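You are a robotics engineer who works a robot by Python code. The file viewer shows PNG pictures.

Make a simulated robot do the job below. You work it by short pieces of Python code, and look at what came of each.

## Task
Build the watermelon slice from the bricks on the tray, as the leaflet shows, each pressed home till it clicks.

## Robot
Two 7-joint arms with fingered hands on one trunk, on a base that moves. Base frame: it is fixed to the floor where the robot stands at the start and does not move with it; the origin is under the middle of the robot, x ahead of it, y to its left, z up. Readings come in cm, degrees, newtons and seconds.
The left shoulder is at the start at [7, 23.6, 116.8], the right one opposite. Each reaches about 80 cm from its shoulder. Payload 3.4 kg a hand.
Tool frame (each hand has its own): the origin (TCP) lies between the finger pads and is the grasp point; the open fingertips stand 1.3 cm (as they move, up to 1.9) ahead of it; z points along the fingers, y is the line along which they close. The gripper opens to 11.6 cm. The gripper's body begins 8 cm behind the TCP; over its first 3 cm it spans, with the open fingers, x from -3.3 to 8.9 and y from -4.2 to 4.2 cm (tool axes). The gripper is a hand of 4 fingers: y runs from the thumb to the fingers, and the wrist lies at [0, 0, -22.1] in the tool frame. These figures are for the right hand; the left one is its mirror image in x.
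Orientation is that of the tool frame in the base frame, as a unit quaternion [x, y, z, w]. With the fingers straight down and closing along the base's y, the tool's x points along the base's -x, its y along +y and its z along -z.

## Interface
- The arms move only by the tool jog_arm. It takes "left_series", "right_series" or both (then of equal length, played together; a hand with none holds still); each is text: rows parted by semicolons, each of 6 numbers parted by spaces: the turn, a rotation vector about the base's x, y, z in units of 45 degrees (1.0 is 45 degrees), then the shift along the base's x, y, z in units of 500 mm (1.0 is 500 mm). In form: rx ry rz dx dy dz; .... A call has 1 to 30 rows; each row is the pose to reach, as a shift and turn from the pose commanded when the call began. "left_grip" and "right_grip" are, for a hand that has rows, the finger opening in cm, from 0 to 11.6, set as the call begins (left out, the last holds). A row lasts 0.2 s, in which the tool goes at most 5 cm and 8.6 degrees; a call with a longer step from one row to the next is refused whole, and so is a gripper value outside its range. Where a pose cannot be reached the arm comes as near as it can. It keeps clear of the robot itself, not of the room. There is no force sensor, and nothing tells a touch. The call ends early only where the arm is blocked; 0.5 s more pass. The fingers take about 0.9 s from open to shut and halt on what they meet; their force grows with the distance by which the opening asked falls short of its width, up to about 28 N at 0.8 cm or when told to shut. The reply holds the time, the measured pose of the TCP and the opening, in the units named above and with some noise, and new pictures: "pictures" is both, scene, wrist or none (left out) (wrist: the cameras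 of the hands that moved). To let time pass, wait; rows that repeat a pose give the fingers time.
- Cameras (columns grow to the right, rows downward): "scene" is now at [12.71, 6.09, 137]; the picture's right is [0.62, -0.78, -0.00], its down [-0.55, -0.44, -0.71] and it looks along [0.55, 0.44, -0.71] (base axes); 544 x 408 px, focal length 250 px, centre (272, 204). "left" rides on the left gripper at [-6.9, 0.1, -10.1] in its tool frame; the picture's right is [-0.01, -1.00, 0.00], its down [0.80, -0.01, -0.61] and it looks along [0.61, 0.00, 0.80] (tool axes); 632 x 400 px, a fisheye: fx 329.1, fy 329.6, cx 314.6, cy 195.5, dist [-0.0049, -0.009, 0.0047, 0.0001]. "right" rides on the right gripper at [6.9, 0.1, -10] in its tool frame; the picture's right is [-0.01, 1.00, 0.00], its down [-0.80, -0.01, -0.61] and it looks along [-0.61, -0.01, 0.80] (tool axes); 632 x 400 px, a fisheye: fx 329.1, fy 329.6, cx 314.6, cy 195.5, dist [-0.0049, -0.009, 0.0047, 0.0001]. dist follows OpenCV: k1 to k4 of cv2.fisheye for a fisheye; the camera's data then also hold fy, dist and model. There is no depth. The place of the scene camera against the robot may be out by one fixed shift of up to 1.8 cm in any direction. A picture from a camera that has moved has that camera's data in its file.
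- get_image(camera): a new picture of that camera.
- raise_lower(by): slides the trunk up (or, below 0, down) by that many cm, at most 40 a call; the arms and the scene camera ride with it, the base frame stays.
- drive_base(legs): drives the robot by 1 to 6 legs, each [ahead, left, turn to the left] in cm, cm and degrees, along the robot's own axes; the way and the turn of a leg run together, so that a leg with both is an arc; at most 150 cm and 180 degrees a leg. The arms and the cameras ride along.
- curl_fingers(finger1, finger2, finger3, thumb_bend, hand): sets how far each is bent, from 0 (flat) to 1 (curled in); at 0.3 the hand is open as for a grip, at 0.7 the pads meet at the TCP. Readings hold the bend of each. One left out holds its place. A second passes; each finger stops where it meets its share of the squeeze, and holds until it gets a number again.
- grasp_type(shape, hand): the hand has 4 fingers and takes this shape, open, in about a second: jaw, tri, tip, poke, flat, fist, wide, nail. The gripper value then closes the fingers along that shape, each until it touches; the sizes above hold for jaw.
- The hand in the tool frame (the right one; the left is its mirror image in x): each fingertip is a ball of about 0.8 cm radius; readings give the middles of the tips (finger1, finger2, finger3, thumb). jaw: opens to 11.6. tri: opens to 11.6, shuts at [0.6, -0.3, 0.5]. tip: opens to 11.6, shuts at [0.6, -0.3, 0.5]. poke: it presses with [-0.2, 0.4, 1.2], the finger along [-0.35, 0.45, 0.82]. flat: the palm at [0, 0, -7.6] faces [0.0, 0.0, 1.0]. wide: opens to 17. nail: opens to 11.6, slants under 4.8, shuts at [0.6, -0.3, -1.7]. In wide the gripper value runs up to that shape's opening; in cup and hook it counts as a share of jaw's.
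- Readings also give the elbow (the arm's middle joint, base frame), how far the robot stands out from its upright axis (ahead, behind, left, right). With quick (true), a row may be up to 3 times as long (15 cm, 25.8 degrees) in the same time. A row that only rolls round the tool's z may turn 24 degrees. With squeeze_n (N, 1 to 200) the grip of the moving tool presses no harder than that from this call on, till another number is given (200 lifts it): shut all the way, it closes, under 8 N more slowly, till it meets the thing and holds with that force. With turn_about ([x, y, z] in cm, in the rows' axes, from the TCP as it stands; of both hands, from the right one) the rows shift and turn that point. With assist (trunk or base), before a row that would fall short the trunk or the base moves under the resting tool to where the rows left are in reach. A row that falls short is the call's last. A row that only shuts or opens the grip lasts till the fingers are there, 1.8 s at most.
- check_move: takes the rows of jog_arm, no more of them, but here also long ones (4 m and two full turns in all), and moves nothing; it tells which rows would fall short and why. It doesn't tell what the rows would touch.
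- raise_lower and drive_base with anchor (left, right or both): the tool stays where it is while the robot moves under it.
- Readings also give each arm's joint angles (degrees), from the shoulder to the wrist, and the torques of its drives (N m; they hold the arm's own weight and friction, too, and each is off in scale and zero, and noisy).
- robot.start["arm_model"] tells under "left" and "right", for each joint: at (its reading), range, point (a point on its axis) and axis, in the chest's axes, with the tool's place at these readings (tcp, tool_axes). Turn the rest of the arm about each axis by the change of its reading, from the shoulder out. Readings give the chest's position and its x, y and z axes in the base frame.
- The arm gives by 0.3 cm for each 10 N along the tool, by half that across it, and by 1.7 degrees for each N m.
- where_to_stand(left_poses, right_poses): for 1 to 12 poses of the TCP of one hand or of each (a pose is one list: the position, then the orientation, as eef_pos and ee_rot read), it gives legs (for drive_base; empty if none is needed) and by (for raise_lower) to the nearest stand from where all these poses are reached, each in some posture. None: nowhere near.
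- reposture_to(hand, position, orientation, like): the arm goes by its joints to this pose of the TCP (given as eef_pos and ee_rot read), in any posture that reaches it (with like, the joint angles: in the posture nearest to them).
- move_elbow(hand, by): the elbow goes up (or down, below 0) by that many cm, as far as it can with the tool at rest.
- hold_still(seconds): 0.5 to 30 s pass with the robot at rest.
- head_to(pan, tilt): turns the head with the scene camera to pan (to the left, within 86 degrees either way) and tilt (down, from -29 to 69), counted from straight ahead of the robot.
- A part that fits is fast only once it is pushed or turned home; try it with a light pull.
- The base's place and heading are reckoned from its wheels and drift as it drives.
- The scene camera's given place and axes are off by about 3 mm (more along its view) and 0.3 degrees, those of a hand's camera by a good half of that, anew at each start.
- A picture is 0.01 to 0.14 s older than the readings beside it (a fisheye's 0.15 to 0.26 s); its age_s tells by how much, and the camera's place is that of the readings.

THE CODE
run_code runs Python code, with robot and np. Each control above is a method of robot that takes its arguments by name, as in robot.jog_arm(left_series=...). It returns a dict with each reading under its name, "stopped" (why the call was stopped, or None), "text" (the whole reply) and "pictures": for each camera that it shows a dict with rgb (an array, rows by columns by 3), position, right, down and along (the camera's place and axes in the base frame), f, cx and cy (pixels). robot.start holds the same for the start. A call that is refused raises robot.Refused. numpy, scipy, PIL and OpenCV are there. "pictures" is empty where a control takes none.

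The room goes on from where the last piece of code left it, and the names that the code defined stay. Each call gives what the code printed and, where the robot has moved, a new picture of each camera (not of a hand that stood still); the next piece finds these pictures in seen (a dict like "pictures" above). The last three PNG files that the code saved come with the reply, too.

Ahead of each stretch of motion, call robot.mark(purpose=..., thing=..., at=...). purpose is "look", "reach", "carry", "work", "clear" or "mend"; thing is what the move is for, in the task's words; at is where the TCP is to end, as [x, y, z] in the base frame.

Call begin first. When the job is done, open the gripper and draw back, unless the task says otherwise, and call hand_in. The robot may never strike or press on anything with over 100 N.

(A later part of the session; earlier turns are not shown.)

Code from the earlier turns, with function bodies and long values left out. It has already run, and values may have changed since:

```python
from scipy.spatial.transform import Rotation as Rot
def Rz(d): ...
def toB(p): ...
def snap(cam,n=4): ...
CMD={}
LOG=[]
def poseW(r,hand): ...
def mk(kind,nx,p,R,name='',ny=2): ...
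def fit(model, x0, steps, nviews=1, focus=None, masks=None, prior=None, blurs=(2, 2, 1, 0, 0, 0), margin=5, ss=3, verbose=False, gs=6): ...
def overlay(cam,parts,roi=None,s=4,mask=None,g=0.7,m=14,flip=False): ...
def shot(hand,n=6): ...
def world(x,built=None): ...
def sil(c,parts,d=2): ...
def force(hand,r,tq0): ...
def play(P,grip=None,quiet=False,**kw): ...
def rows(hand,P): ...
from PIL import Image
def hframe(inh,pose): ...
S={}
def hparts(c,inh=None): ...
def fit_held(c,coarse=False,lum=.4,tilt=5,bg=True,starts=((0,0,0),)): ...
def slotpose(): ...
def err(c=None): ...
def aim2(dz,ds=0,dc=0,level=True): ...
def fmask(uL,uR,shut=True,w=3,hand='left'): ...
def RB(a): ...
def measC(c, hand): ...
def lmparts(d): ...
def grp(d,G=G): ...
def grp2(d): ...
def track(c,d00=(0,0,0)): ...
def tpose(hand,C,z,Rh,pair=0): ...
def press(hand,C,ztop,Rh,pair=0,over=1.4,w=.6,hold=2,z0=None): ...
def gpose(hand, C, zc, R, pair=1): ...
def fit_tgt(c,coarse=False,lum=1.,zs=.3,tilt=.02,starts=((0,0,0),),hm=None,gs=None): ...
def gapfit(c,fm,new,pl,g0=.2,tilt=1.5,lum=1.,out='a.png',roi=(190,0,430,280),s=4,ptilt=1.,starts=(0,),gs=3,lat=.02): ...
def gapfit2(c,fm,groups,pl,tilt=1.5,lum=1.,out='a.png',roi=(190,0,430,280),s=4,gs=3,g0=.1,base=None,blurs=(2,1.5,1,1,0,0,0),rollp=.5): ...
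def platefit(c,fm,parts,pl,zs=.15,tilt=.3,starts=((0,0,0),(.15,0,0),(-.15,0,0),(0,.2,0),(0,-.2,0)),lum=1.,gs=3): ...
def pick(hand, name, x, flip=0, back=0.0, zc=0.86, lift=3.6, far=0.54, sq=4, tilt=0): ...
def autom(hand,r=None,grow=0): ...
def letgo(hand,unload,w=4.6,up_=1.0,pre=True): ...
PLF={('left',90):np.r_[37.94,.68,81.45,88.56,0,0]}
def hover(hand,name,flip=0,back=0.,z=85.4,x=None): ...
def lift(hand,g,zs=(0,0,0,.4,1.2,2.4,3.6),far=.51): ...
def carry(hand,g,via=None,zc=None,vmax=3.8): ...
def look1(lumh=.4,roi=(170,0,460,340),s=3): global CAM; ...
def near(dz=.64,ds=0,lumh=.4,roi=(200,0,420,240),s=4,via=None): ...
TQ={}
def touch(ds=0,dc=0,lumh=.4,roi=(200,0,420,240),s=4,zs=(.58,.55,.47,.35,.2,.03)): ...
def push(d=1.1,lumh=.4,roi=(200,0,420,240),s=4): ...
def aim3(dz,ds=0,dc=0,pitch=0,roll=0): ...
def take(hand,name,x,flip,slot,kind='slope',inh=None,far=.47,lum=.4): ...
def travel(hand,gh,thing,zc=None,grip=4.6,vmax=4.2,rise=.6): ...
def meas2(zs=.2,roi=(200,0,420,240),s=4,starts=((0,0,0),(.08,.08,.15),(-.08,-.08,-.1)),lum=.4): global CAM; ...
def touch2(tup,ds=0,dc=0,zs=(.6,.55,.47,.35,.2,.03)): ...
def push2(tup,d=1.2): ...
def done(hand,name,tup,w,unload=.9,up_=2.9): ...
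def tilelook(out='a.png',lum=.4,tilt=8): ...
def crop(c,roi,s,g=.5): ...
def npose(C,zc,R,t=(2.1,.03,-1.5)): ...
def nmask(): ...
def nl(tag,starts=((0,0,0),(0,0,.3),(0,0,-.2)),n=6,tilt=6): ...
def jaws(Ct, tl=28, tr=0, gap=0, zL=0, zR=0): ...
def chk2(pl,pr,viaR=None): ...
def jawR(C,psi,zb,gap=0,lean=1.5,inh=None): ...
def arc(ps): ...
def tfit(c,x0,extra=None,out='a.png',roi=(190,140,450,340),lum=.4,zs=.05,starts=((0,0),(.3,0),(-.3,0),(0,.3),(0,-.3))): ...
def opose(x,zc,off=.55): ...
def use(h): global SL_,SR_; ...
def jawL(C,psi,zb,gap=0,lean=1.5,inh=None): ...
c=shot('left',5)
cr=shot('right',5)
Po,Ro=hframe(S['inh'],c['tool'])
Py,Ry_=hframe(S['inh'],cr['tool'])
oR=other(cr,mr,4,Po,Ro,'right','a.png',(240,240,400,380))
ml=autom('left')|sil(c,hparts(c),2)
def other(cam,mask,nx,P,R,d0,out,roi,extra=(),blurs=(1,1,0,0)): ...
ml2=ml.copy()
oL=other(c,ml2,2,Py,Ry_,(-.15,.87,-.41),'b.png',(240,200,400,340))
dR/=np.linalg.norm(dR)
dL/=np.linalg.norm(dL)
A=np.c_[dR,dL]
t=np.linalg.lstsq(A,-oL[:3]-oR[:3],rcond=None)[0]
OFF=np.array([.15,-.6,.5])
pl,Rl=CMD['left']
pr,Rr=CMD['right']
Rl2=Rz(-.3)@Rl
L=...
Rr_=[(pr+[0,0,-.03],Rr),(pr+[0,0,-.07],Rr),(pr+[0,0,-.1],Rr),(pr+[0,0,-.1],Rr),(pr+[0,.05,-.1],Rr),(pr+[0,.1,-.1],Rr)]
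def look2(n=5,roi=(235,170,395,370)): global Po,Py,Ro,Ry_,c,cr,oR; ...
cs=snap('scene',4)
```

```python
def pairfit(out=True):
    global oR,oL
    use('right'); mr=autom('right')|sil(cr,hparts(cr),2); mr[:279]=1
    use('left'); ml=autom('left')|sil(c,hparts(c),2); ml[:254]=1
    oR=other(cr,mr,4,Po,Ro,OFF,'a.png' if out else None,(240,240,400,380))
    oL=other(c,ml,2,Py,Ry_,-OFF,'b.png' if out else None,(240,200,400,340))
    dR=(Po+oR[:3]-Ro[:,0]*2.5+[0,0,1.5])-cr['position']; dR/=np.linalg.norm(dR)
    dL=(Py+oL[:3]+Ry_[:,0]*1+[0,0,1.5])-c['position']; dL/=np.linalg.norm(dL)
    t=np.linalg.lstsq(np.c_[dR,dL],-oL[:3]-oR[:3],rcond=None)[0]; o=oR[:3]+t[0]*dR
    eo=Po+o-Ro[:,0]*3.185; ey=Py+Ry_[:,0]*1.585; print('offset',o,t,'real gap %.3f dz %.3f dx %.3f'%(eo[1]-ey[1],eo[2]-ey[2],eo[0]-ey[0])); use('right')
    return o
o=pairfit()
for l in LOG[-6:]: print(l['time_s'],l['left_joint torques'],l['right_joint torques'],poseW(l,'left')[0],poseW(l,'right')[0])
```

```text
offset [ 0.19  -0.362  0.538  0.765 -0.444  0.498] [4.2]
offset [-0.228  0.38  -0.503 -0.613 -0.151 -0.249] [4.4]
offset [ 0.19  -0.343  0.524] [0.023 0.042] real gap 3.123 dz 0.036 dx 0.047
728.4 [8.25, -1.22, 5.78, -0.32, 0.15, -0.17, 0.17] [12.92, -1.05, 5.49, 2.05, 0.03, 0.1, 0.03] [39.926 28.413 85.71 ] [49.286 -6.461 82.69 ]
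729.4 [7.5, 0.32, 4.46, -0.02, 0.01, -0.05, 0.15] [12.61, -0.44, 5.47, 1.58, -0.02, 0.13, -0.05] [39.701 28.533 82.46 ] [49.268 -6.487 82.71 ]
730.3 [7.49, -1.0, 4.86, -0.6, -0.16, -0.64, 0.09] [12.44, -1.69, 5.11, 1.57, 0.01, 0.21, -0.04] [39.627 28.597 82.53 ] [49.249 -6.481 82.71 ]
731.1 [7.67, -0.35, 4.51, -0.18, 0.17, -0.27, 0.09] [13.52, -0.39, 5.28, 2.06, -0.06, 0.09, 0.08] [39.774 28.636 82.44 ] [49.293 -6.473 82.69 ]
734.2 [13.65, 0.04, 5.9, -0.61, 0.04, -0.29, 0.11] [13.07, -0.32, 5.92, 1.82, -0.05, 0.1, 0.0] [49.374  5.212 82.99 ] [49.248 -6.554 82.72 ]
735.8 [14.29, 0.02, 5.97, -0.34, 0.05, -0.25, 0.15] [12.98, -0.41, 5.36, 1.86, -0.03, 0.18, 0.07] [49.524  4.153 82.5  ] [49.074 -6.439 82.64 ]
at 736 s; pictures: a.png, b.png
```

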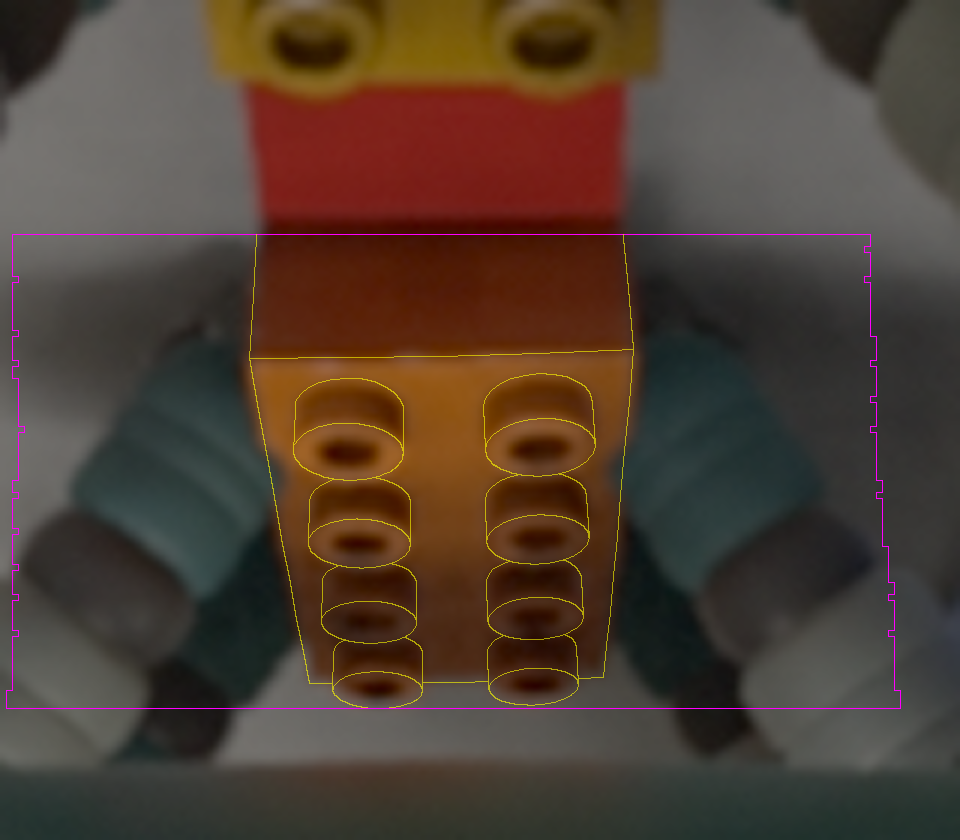

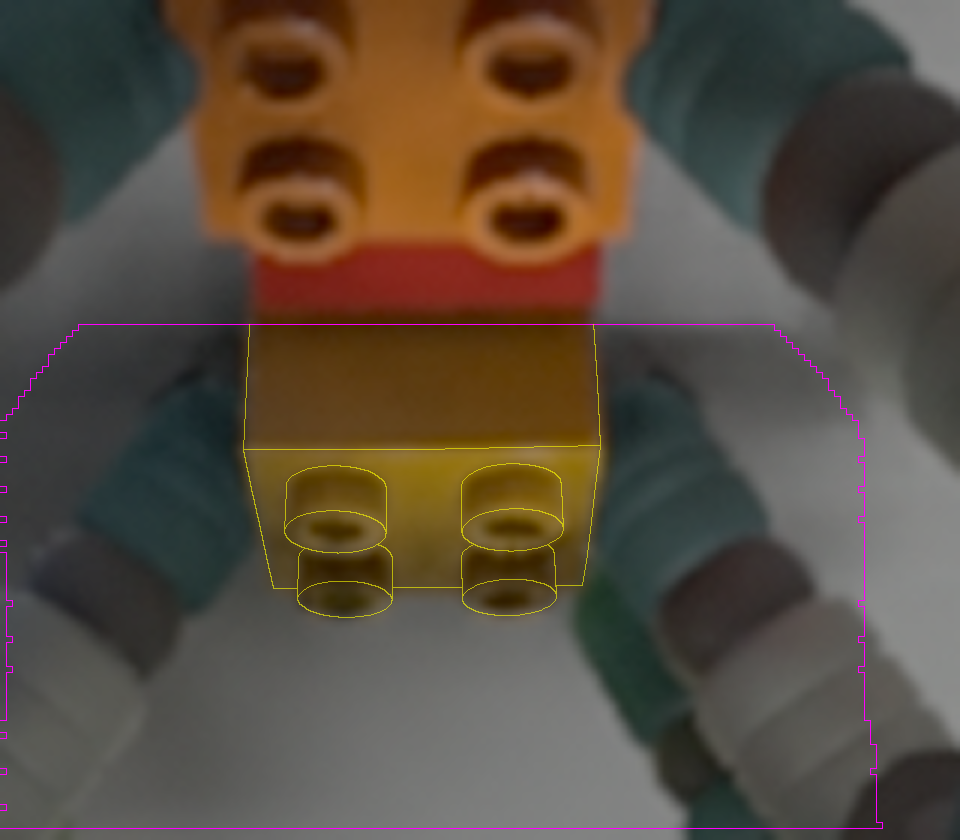

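```python
pl,Rl=CMD['left']; pr,Rr=CMD['right']
L=[(pl+[0,-.08,0],Rl),(pl+[0,-.15,0],Rl)]; R_=[(pr+[0,.08,0],Rr),(pr+[0,.15,0],Rr)]
robot.mark(purpose='reach',thing='red 2x2 tile (squeeze between the two spare bricks)',at=toB(L[-1][0]).tolist())
r=play({'left':L+[L[-1]]*2,'right':R_+[R_[-1]]*2})
look2(); o=pairfit(False)
```

```text
left t 736.7 cmd [49.458  3.904 82.533] yaw 88.7 dev [ 0.079  0.256 -0.053] [-0.1 -0.1  0.3] w 2.79 
   q [86.7, 22.6, -107.4, 84.0, -86.6, 62.5, 59.3] tq [13.56, -2.34, 6.57, -0.12, 0.45, -0.82, 0.13]
right t 736.7 cmd [49.262 -6.298 82.66 ] yaw 89.8 dev [-0.103 -0.031 -0.05 ] [-0.1  0.2 -0.2] w 4.77 
   q [69.4, 22.1, -83.8, 83.4, 70.5, -86.7, -118.7] tq [12.48, -3.0, 5.77, 2.59, 0.28, 0.95, -0.03]
left force (array([-0.51 ,  4.578,  1.251]), np.float64(-0.7269849901059742))
right force (array([-0.586, -5.165,  2.412]), np.float64(0.2096446722696857))
org in hand [ 0.125  0.274  1.774 -0.459 -7.834  1.085] [2.9]
yel in hand [-1.78  -0.049  1.301  1.069 -2.245  0.636] [3.3]
edges: orange [49.331 -0.29  81.395] yellow [49.317 -2.949 81.382] gap 2.659 leans org 1.7 yel 1.6 yaws 89.9 90.4
offset [ 0.207 -0.247  0.53   0.819 -0.26   0.562] [4.7]
offset [-0.264  0.273 -0.476 -0.519 -0.051 -0.326] [4.4]
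offset [ 0.207 -0.216  0.508] [0.038 0.064] real gap 3.043 dz 0.021 dx 0.072
at 737 s; pictures: scene, b.png
```

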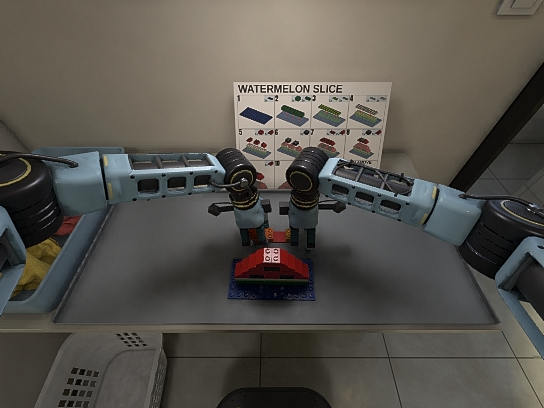

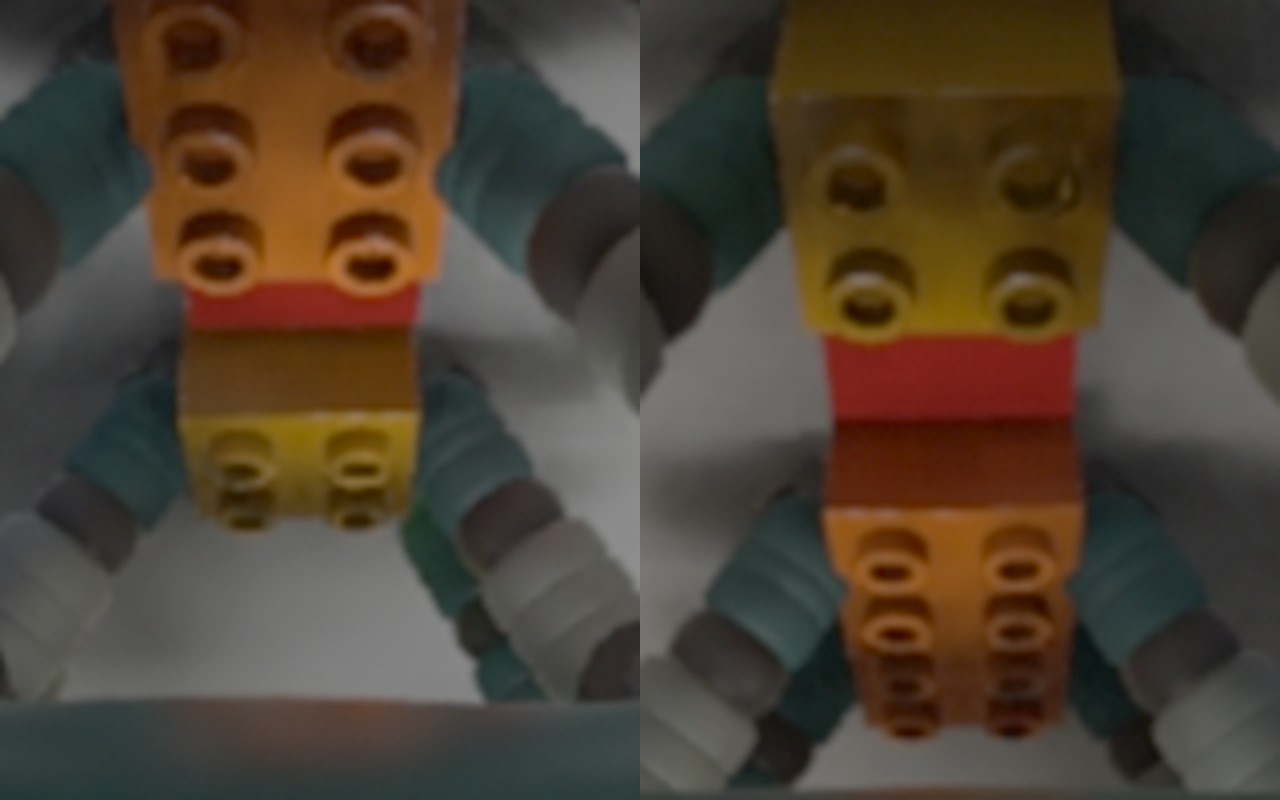

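```python
def duo(ds,hold=2,rot=None):
    # ds: list of shifts from the present commanded poses, the same for both hands
    P={h:[(CMD[h][0]+np.array(d,float),CMD[h][1]) for d in ds] for h in ('left','right')}
    return play({h:v+[v[-1]]*hold for h,v in P.items()})
robot.mark(purpose='carry',thing='red 2x2 tile',at=toB(CMD['right'][0]+[0,0,1.5]).tolist())
r=duo([(0,0,.15),(0,0,.5),(0,0,1.0),(0,0,1.35),(0,0,1.5)])
look2(); o=pairfit(False)
cs=snap('scene',4); Image.fromarray(crop(cs,(235,190,325,280),10,.8)).save('a.png')
```

```text
left t 738.2 cmd [49.458  3.904 84.033] yaw 88.7 dev [ 0.099  0.115 -0.143] [-0.1 -0.1  0.3] w 2.8 
   q [88.1, 23.1, -106.6, 85.1, -85.8, 63.9, 59.6] tq [14.88, -1.77, 7.01, -0.62, 0.35, -0.73, 0.16]
right t 738.2 cmd [49.262 -6.298 84.16 ] yaw 89.8 dev [ 0.035 -0.125 -0.08 ] [-0.1  0.2 -0.2] w 4.77 
   q [70.6, 22.7, -82.8, 84.9, 71.4, -88.4, -118.2] tq [13.39, -2.87, 6.29, 2.06, 0.4, 0.54, -0.02]
left force (array([-1.02 ,  3.354, -1.255]), np.float64(-3.0469454471694246))
right force (array([-0.697, -4.316,  0.406]), np.float64(-1.4592946014673704))
org in hand [ 0.112  0.276  1.766 -0.573 -8.025  0.931] [3.5]
yel in hand [-1.794 -0.058  1.367  0.934 -0.463  0.339] [3.6]
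edges: orange [49.322 -0.276 82.89 ] yellow [49.334 -2.935 82.766] gap 2.659 leans org 1.5 yel -0.2 yaws 89.8 90.1
offset [ 0.234 -0.23   0.439  0.705 -0.09   0.572] [6.2]
offset [-0.301  0.391 -0.629  0.176  0.145 -0.207] [5.5]
offset [ 0.228 -0.446  0.595] [-0.267 -0.066] real gap 2.813 dz 0.219 dx 0.065
at 738 s; pictures: scene, right, left, b.png, a.png
```

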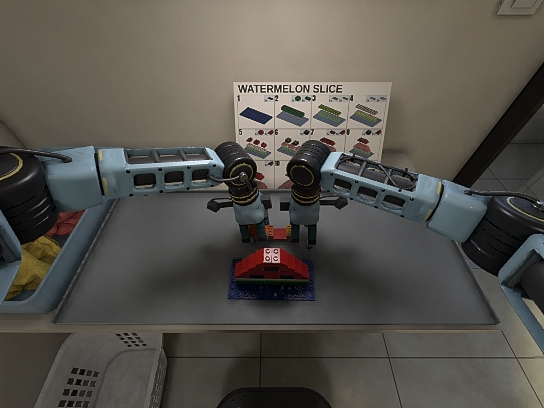

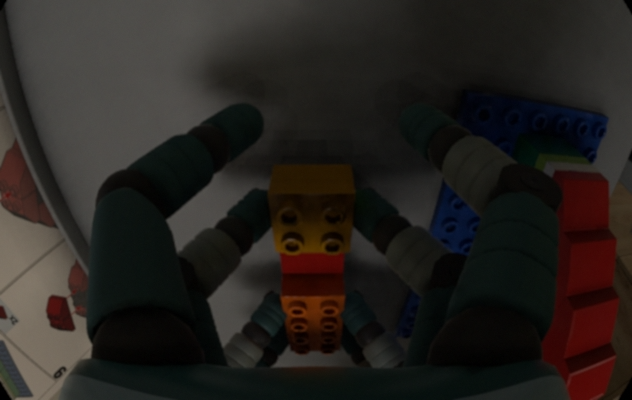

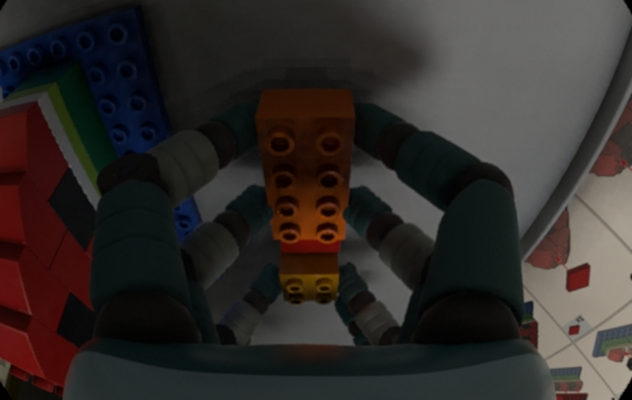

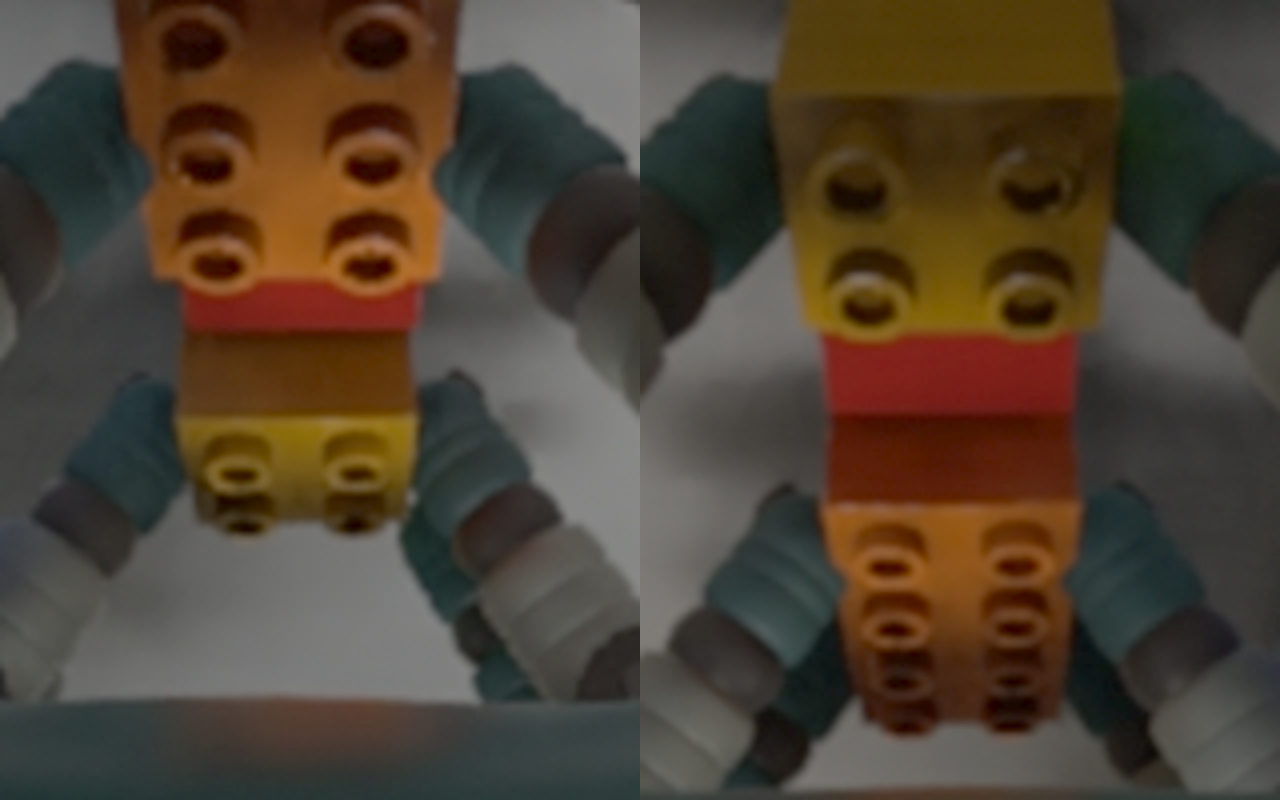

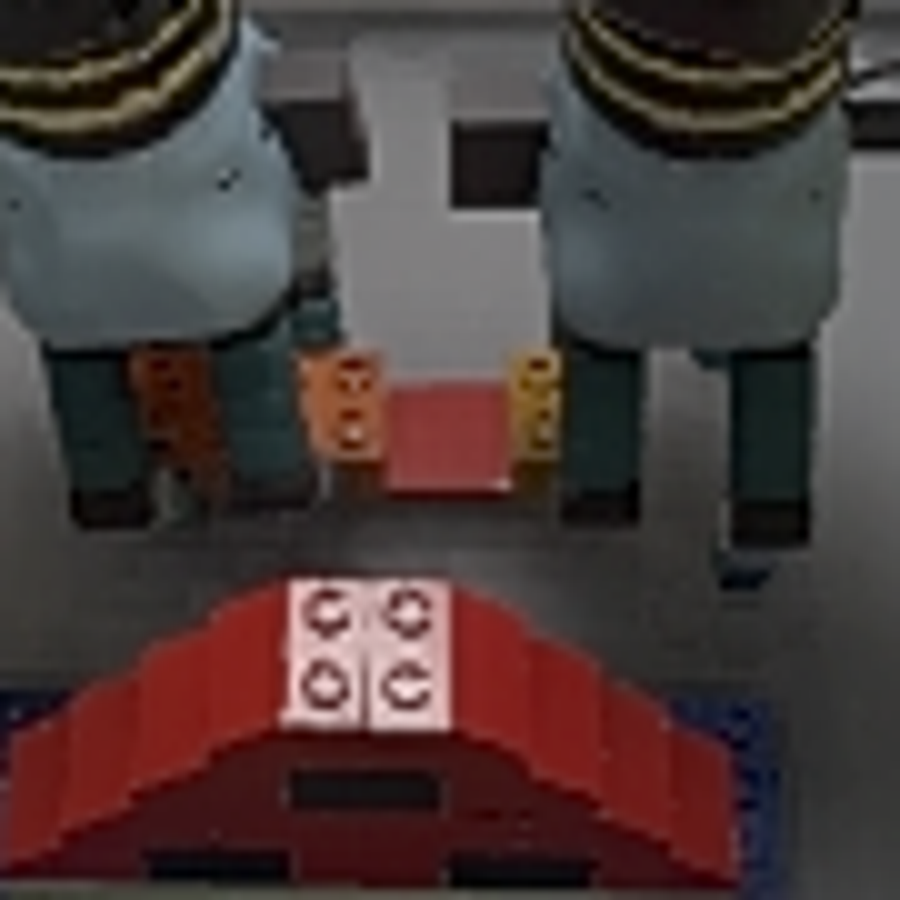

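```python
B0={h:(CMD[h][0].copy(),CMD[h][1].copy()) for h in ('left','right')}
C0={'left':np.array([49.2,-1.14,82.1]),'right':np.array([49.40,-1.45,82.6])}
def Rxd(a): return Rot.from_rotvec([np.radians(a),0,0]).as_matrix()
def sand(u):
    # u: dx dy dz dpsi theta(right hand about its pinch) squeeze dz_right dx_right
    out={}
    for h in ('left','right'):
        p,R=B0[h]
        if h=='right':
            pv=p+R@np.array([-1.85,0,.5]); p=pv+Rxd(u[4])@(p-pv)+[u[7],u[5]/2,u[6]]; R=Rxd(u[4])@R
        else: p=p+[0,-u[5]/2,0]
        out[h]=(C0[h]+u[:3]+Rz(u[3])@(p-C0[h]),Rz(u[3])@R)
    return out
U=np.zeros(8)
def smove(us,hold=1):
    global U
    Q=[sand(np.array(u,float)) for u in us]; Q+= [Q[-1]]*hold
    r=play({h:[q[h] for q in Q] for h in ('left','right')}); U=np.array(us[-1],float); return r
def ramp(u1,n,u0=None):
    u0=U if u0 is None else u0; t=np.arange(1,n+1)/n; s=t*t*(3-2*t)*.6+t*.4
    return [u0+(np.array(u1,float)-u0)*k for k in s]
UT=np.array([38.01-49.2,.81+1.14,11.9,-1.4,5,0,0,0])
for h in ('left','right'):
    print(robot.check_move(**{h+'_series':rows(h,[sand(np.array(u,float))[h] for u in ([0,0,5,0,2,0,0,0],[0,1,11.5,-.7,3,0,0,0],UT,UT-[0,0,1.6,0,0,0,0,0])])})['text'][:300])
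robot.mark(purpose='carry',thing='red 2x2 tile',at=toB(sand(UT)['right'][0]).tolist())
r=smove(ramp([0,.4,6,-.3,2.2,0,0,0],5),hold=1)
look2(n=3)
```

```text
every row is in reach
left fingertips at the last pose, as now bent (base frame): [[48.6, 51.1, 93.6], [49.6, 47.5, 94.1], [53.6, 48.5, 94.2], [52.6, 52.2, 93.7]]
every row is in reach
right fingertips at the last pose, as now bent (base frame): [[50.6, 37.2, 93.5], [51.4, 41.4, 93.9], [55.3, 42.4, 93.8], [56.6, 38.9, 93.6]]
left t 739.8 cmd [49.484  4.302 90.033] yaw 88.4 dev [0.108 0.112 0.067] [ 0.  -0.   0.2] w 2.8 
   q [93.7, 25.9, -103.1, 88.9, -82.1, 70.0, 59.7] tq [14.58, -1.42, 7.42, -0.42, 0.55, -0.77, 0.11]
right t 739.8 cmd [49.237 -5.915 90.089] yaw 89.5 dev [-0.066 -0.062 -0.099] [-0.3  0.2  0.1] w 4.78 
   q [75.4, 24.1, -79.3, 88.5, 76.6, -92.8, -117.0] tq [13.48, -2.19, 6.34, 2.95, 0.37, 0.74, -0.02]
left force (array([-0.148,  3.227, -1.978]), np.float64(-2.9588061286024976))
right force (array([ 0.971, -3.445, -1.139]), np.float64(-1.633983735828756))
org in hand [ 0.122  0.276  1.801 -0.657 -8.197  1.126] [4.2]
yel in hand [-1.806 -0.061  1.402  0.613  0.365  0.108] [5.1]
edges: orange [49.341  0.107 88.848] yellow [49.337 -2.489 88.767] gap 2.597 leans org 1.3 yel 1.2 yaws 89.7 89.6
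at 740 s; pictures: scene, right, left, b.png
```

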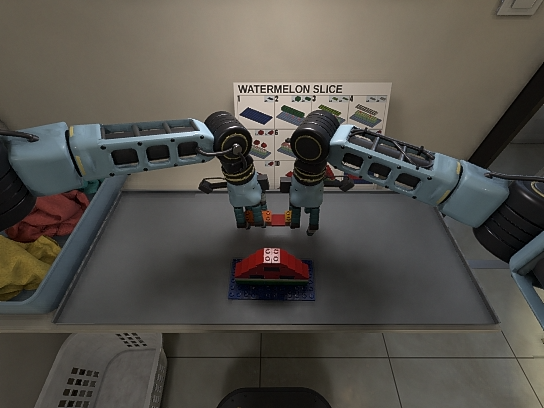

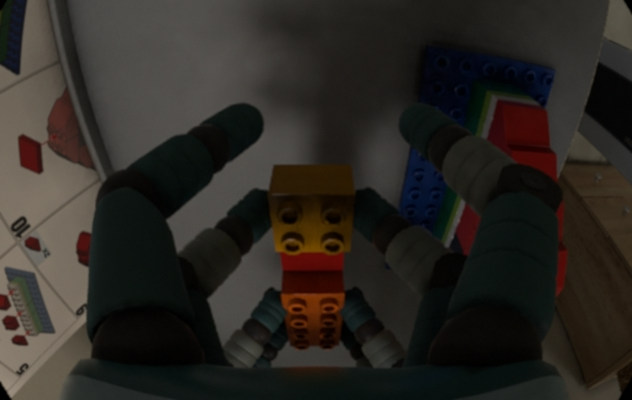

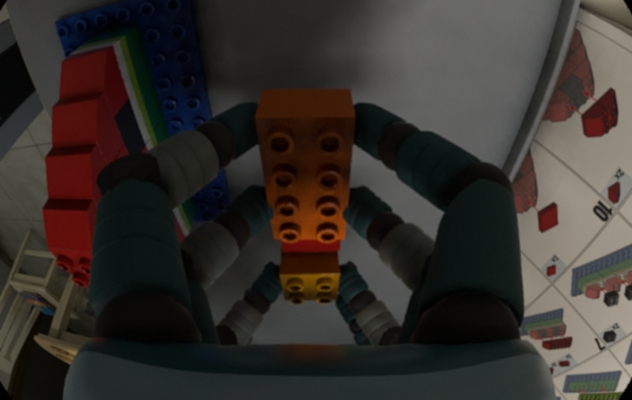

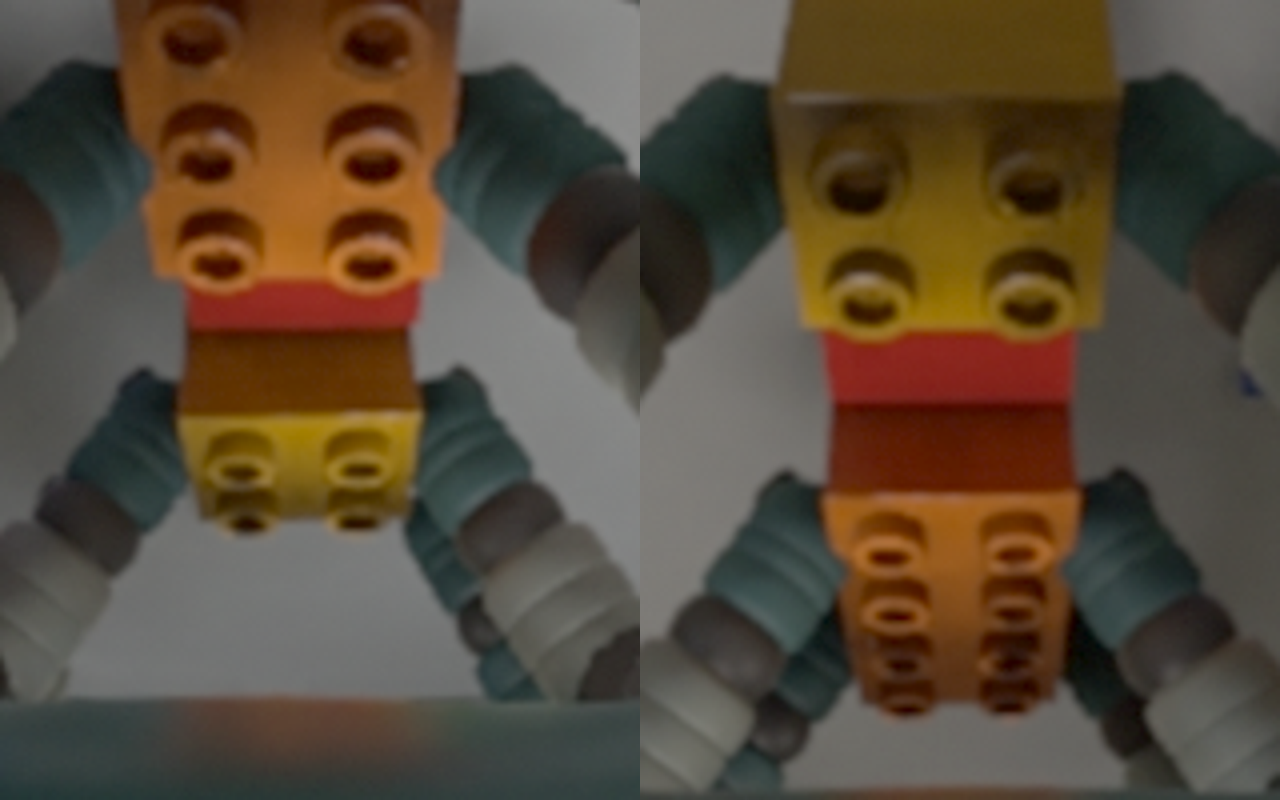

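```python
UT=np.array([38.01-49.2,.81+1.14,11.9,-1.4,3.4,0.03,0,0])
W=np.array([U,[-.6,.8,10.6,-.6,2.6,.01,0,0],[-3.0,1.2,12.2,-.9,2.9,.02,0,0],[-8,1.8,12.2,-1.3,3.2,.03,0,0],UT])
d=np.r_[0,np.cumsum(np.linalg.norm(np.diff(W[:,:3],axis=0),axis=1))]
n=11; t=np.arange(1,n+1)/n; s=(t*t*(3-2*t)*.6+t*.4)*d[-1]
def at(s_): return np.array([np.interp(s_,d,W[:,k]) for k in range(8)])
us=[np.mean([at(x) for x in np.linspace(k-min(1,k,d[-1]-k),k+min(1,k,d[-1]-k),7)],0) for k in s]
print(np.array(us)[:,:3])
r=smove(us,hold=1)
look2(n=5,roi=(215,90,415,370))
cs=snap('scene',6); Image.fromarray(crop(cs,(230,205,320,295),10,.8)).save('a.png')
```

```text
[[ -0.103   0.468   6.786]
 [ -0.255   0.57    7.953]
 [ -0.445   0.697   9.415]
 [ -1.075   0.873  10.829]
 [ -2.521   1.117  11.836]
 [ -4.261   1.351  12.2  ]
 [ -6.07    1.568  12.2  ]
 [ -7.753   1.757  12.183]
 [ -9.224   1.858  12.085]
 [-10.398   1.913  11.974]
 [-11.19    1.95   11.9  ]]
left t 742.5 cmd [38.391  5.831 95.933] yaw 87.3 dev [ 0.132  0.046 -0.073] [0.1 0.1 0.5] w 2.8 
   q [102.6, 38.5, -101.2, 118.9, -81.1, 73.3, 76.3] tq [11.07, -1.29, 7.03, -0.64, 0.39, -1.22, 0.1]
right t 742.5 cmd [37.954 -4.355 95.95 ] yaw 88.4 dev [-0.068  0.062 -0.07 ] [-0.2  0.2 -0.2] w 4.78 
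   q [76.4, 29.8, -74.7, 116.0, 82.7, -100.1, -94.4] tq [10.62, -2.61, 5.88, 1.27, 0.04, 1.19, 0.01]
left force (array([-0.806,  6.966,  4.747]), np.float64(2.3043836743460044))
right force (array([-1.333, -7.604,  6.225]), np.float64(3.4931853938319257))
org in hand [ 0.138  0.274  1.806 -0.623 -8.305  0.802] [5.2]
yel in hand [-1.691 -0.058  1.355  0.751  2.756  0.51 ] [5.0]
edges: orange [38.161  1.626 94.739] yellow [38.102 -1.02  94.676] gap 2.646 leans org 1.2 yel -0.0 yaws 88.2 88.9
at 743 s; pictures: scene, right, left, b.png, a.png
```

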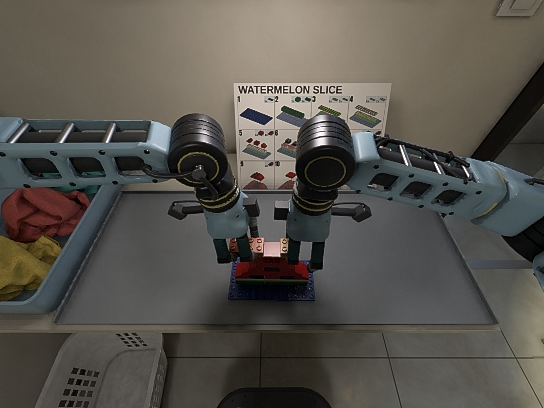

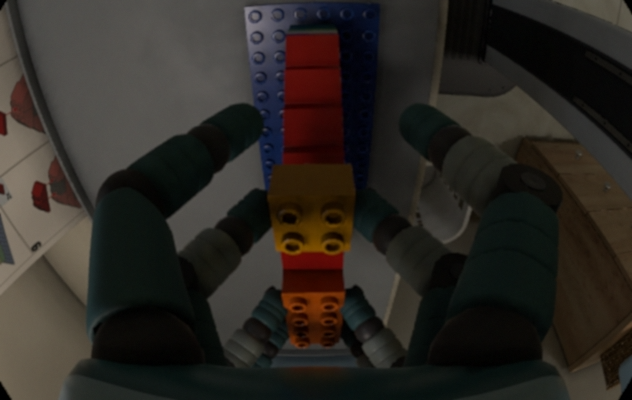

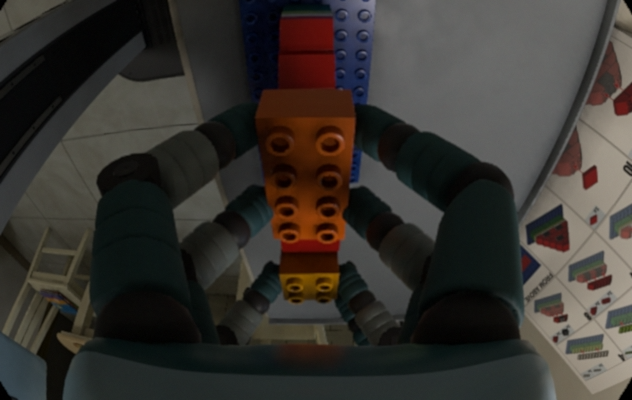

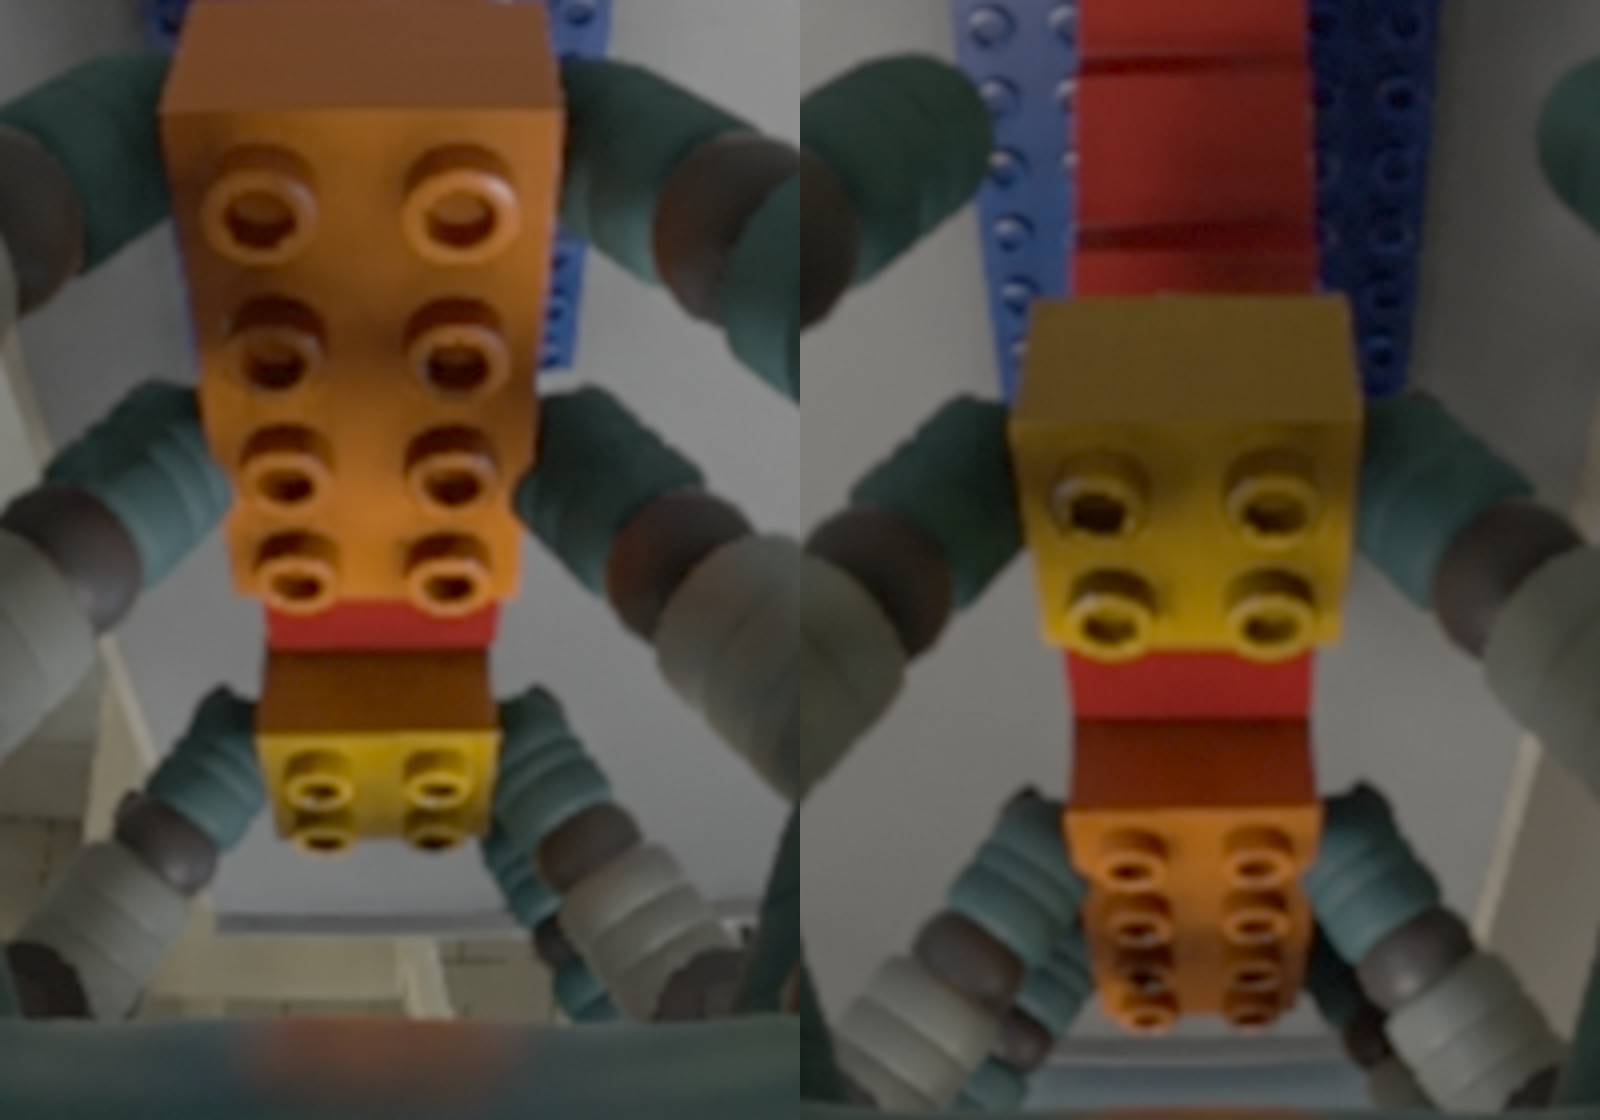

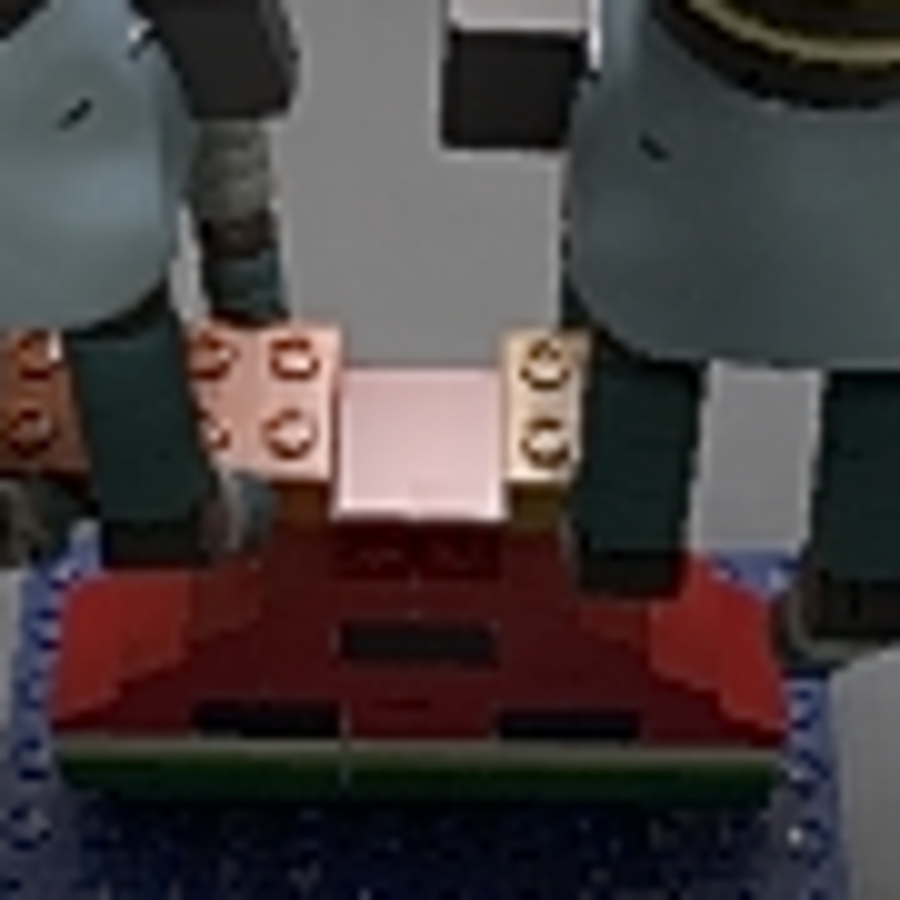

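```python
PLS={'left':PLF['left',90].copy(),'right':np.array([38.2,.4,81.9,88.55,0,0])}
def modfit(h,cc,starts,blurs=(2,1.5,1,1,0,0,0),out=None):
    use(h); m=autom(h)|sil(cc,hparts(cc),3); m[235:]=1; best=None
    for d in starts:
        f=fit(lambda x,v:(cc,world(x)),PLS[h]+np.r_[d,0,0,0],[.03,.03,.05,.3,.4,.4],masks=[m],blurs=blurs,prior=[1,1,1,3,.3,.3],lum=.4,gs=3)
        if best is None or f['rms'][0]<best['rms'][0]: best=f
    print(h,'model',best['x'],best['rms'],best['sd']); PLS[h]=best['x']
    if out: Image.fromarray(overlay(cc,world(best['x']),roi=(215,0,415,220),s=5,mask=m,g=.6)).save(out)
    return best['x']
xl=modfit('left',c,((0,0,0),(0,.3,0),(0,-.3,0),(0,0,-.3)),out='a.png')
xr=modfit('right',cr,((0,0,0),(0,.4,0),(0,-.4,0),(0,.8,0),(0,0,-.3)),out='b.png')
def rel():
    Rl_=Rz(PLS['left'][3]); Rr2=Rz(PLS['right'][3])
    eo=(Po-Ro[:,0]*3.185-PLS['left'][:3])@Rl_-[0,0,10.88]; ey=(Py+Ry_[:,0]*1.585-PLS['right'][:3])@Rr2-[0,0,10.88]
    print('in model axes (s,c,h): orange edge',eo,'yellow edge',ey,'mid',(eo+ey)/2,'yaw err %.2f %.2f'%(np.degrees(np.arctan2(Ro[1,0],Ro[0,0]))-PLS['left'][3],np.degrees(np.arctan2(Ry_[1,0],Ry_[0,0]))-PLS['right'][3]))
    return eo,ey
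rel()
```

```text
left model [37.792  0.785 81.331 88.187  0.307  0.053] [2.1] [0.007 0.009 0.016 0.058 0.097 0.057]
right model [38.247  0.498 81.748 89.039 -0.41  -0.659] [2.2] [0.006 0.007 0.012 0.05  0.078 0.041]
in model axes (s,c,h): orange edge [ 1.447 -0.173  2.028] yellow edge [-1.52   0.12   2.048] mid [-0.036 -0.027  2.038] yaw err 0.04 -0.14
at 743 s; pictures: a.png, b.png
```

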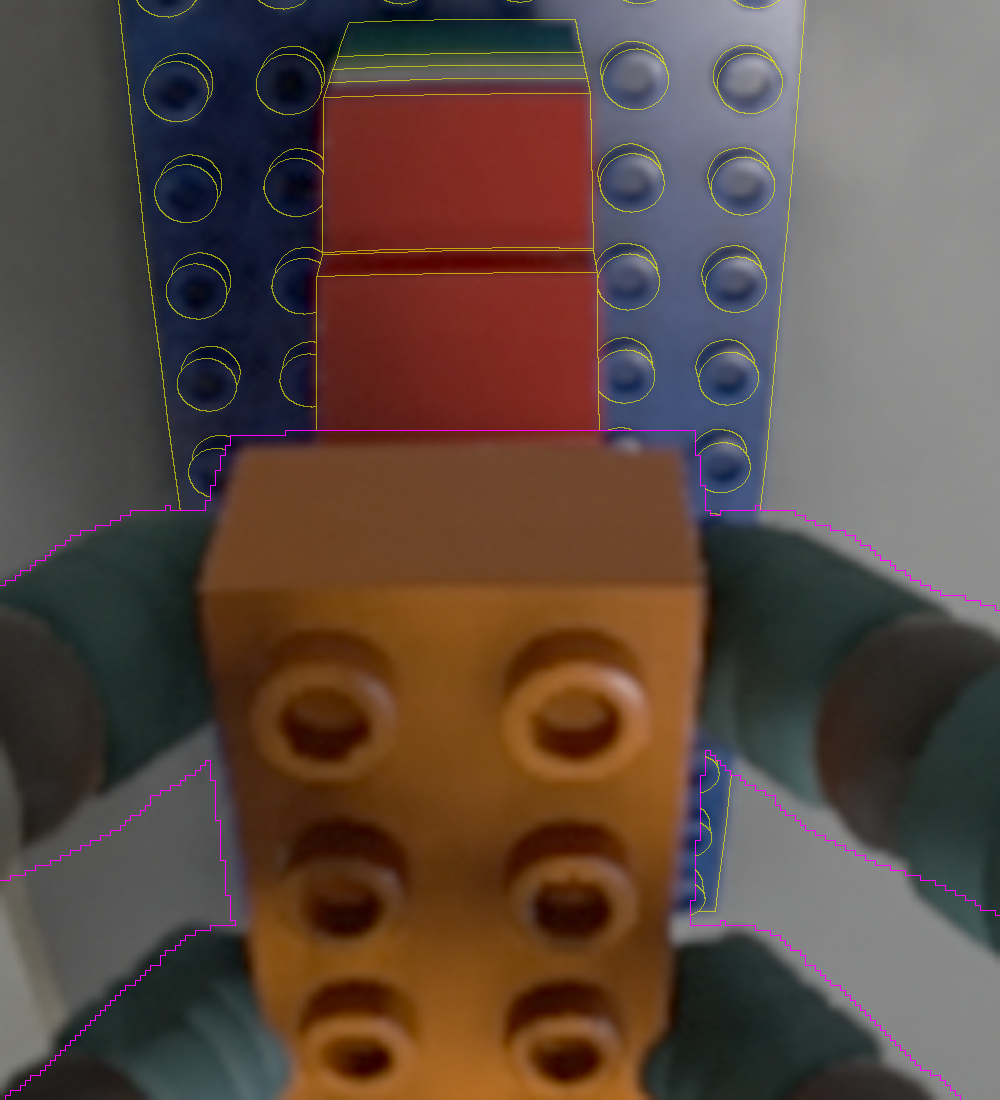

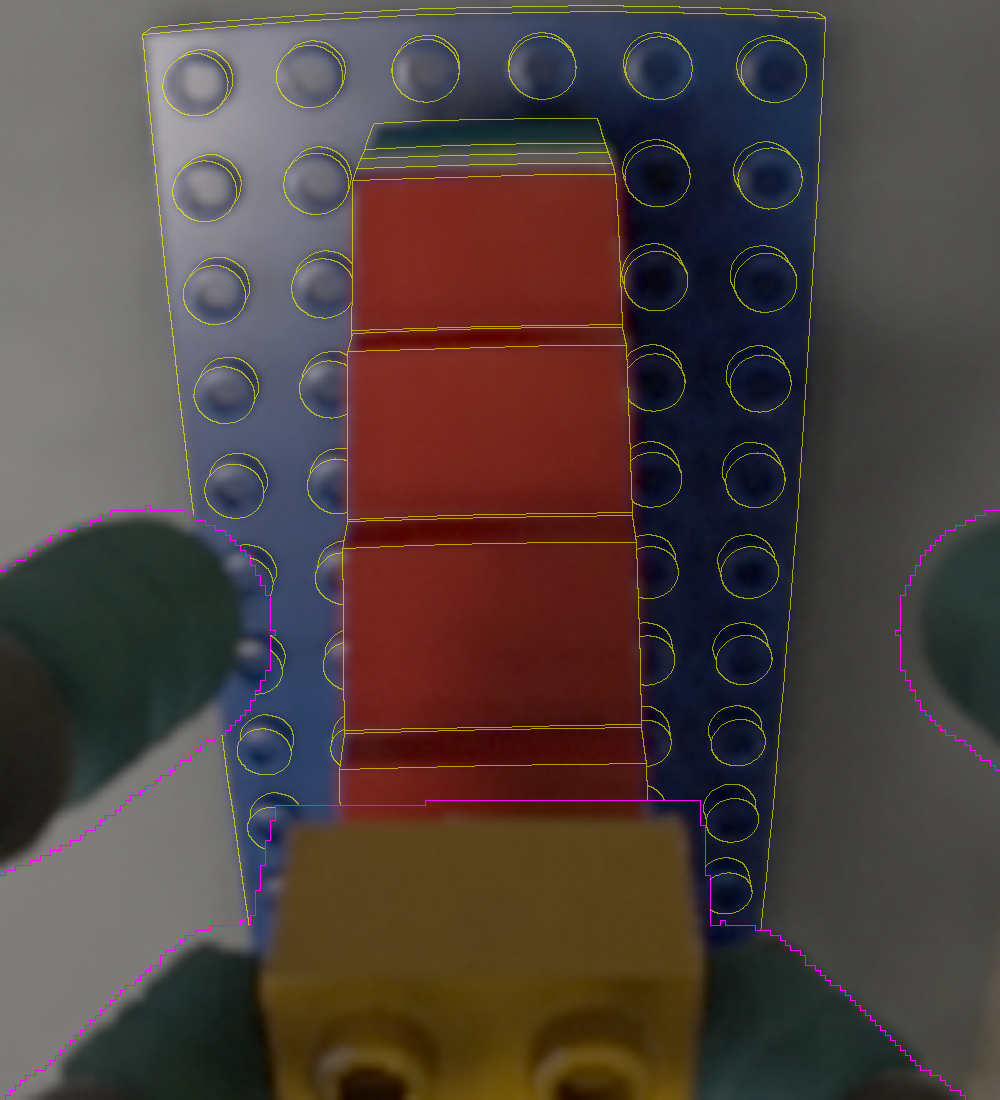

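```python
def Rm(x): return Rot.from_rotvec(np.radians([x[4],x[5],0])).as_matrix()@Rz(x[3])
def tile_in(h,cc,out=None):
    # the tile in model axes, started from the jaws
    x=PLS[h]; R=Rm(x); top=x[:3]+R[:,2]*10.88; use(h); m=autom(h)|sil(cc,hparts(cc),3)
    sg=1 if h=='right' else -1
    e=((Py+Ry_[:,0]*1.585 if h=='right' else Po-Ro[:,0]*3.185)-top)@R
    mod=lambda y,v:(cc,[mk('tile',2,top+R@np.array([e[0]+sg*1.585,y[0],y[1]]),R@Rz(y[2]))])
    f=fit(mod,np.array([e[1],e[2]-.3,0]),[.03,.05,.5],masks=[m],blurs=(2,1,1,0,0),prior=[1,1,1],lum=.2)
    print(h,'jaw edge',e,'tile c,h,yaw',f['x'],f['rms'])
    if out: Image.fromarray(overlay(cc,mod(f['x'],0)[1],roi=(260,220,370,300),s=8,mask=m,g=.6)).save(out)
    return e,f['x']
el,tl=tile_in('left',c,'a.png'); er,tr=tile_in('right',cr,'b.png')
print('s mid',(el[0]+er[0])/2,'c',(tl[0]+tr[0])/2,'h',(tl[1]+tr[1])/2)
```

```text
left jaw edge [ 1.515 -0.159  2.02 ] tile c,h,yaw [-0.153  1.831 -0.216] [2.2]
right jaw edge [-1.61  -0.03   2.038] tile c,h,yaw [-0.149  1.836 -0.735] [1.7]
s mid -0.04713200708952736 c -0.15093754812270638 h 1.8338909767664267
at 743 s; pictures: a.png, b.png
```

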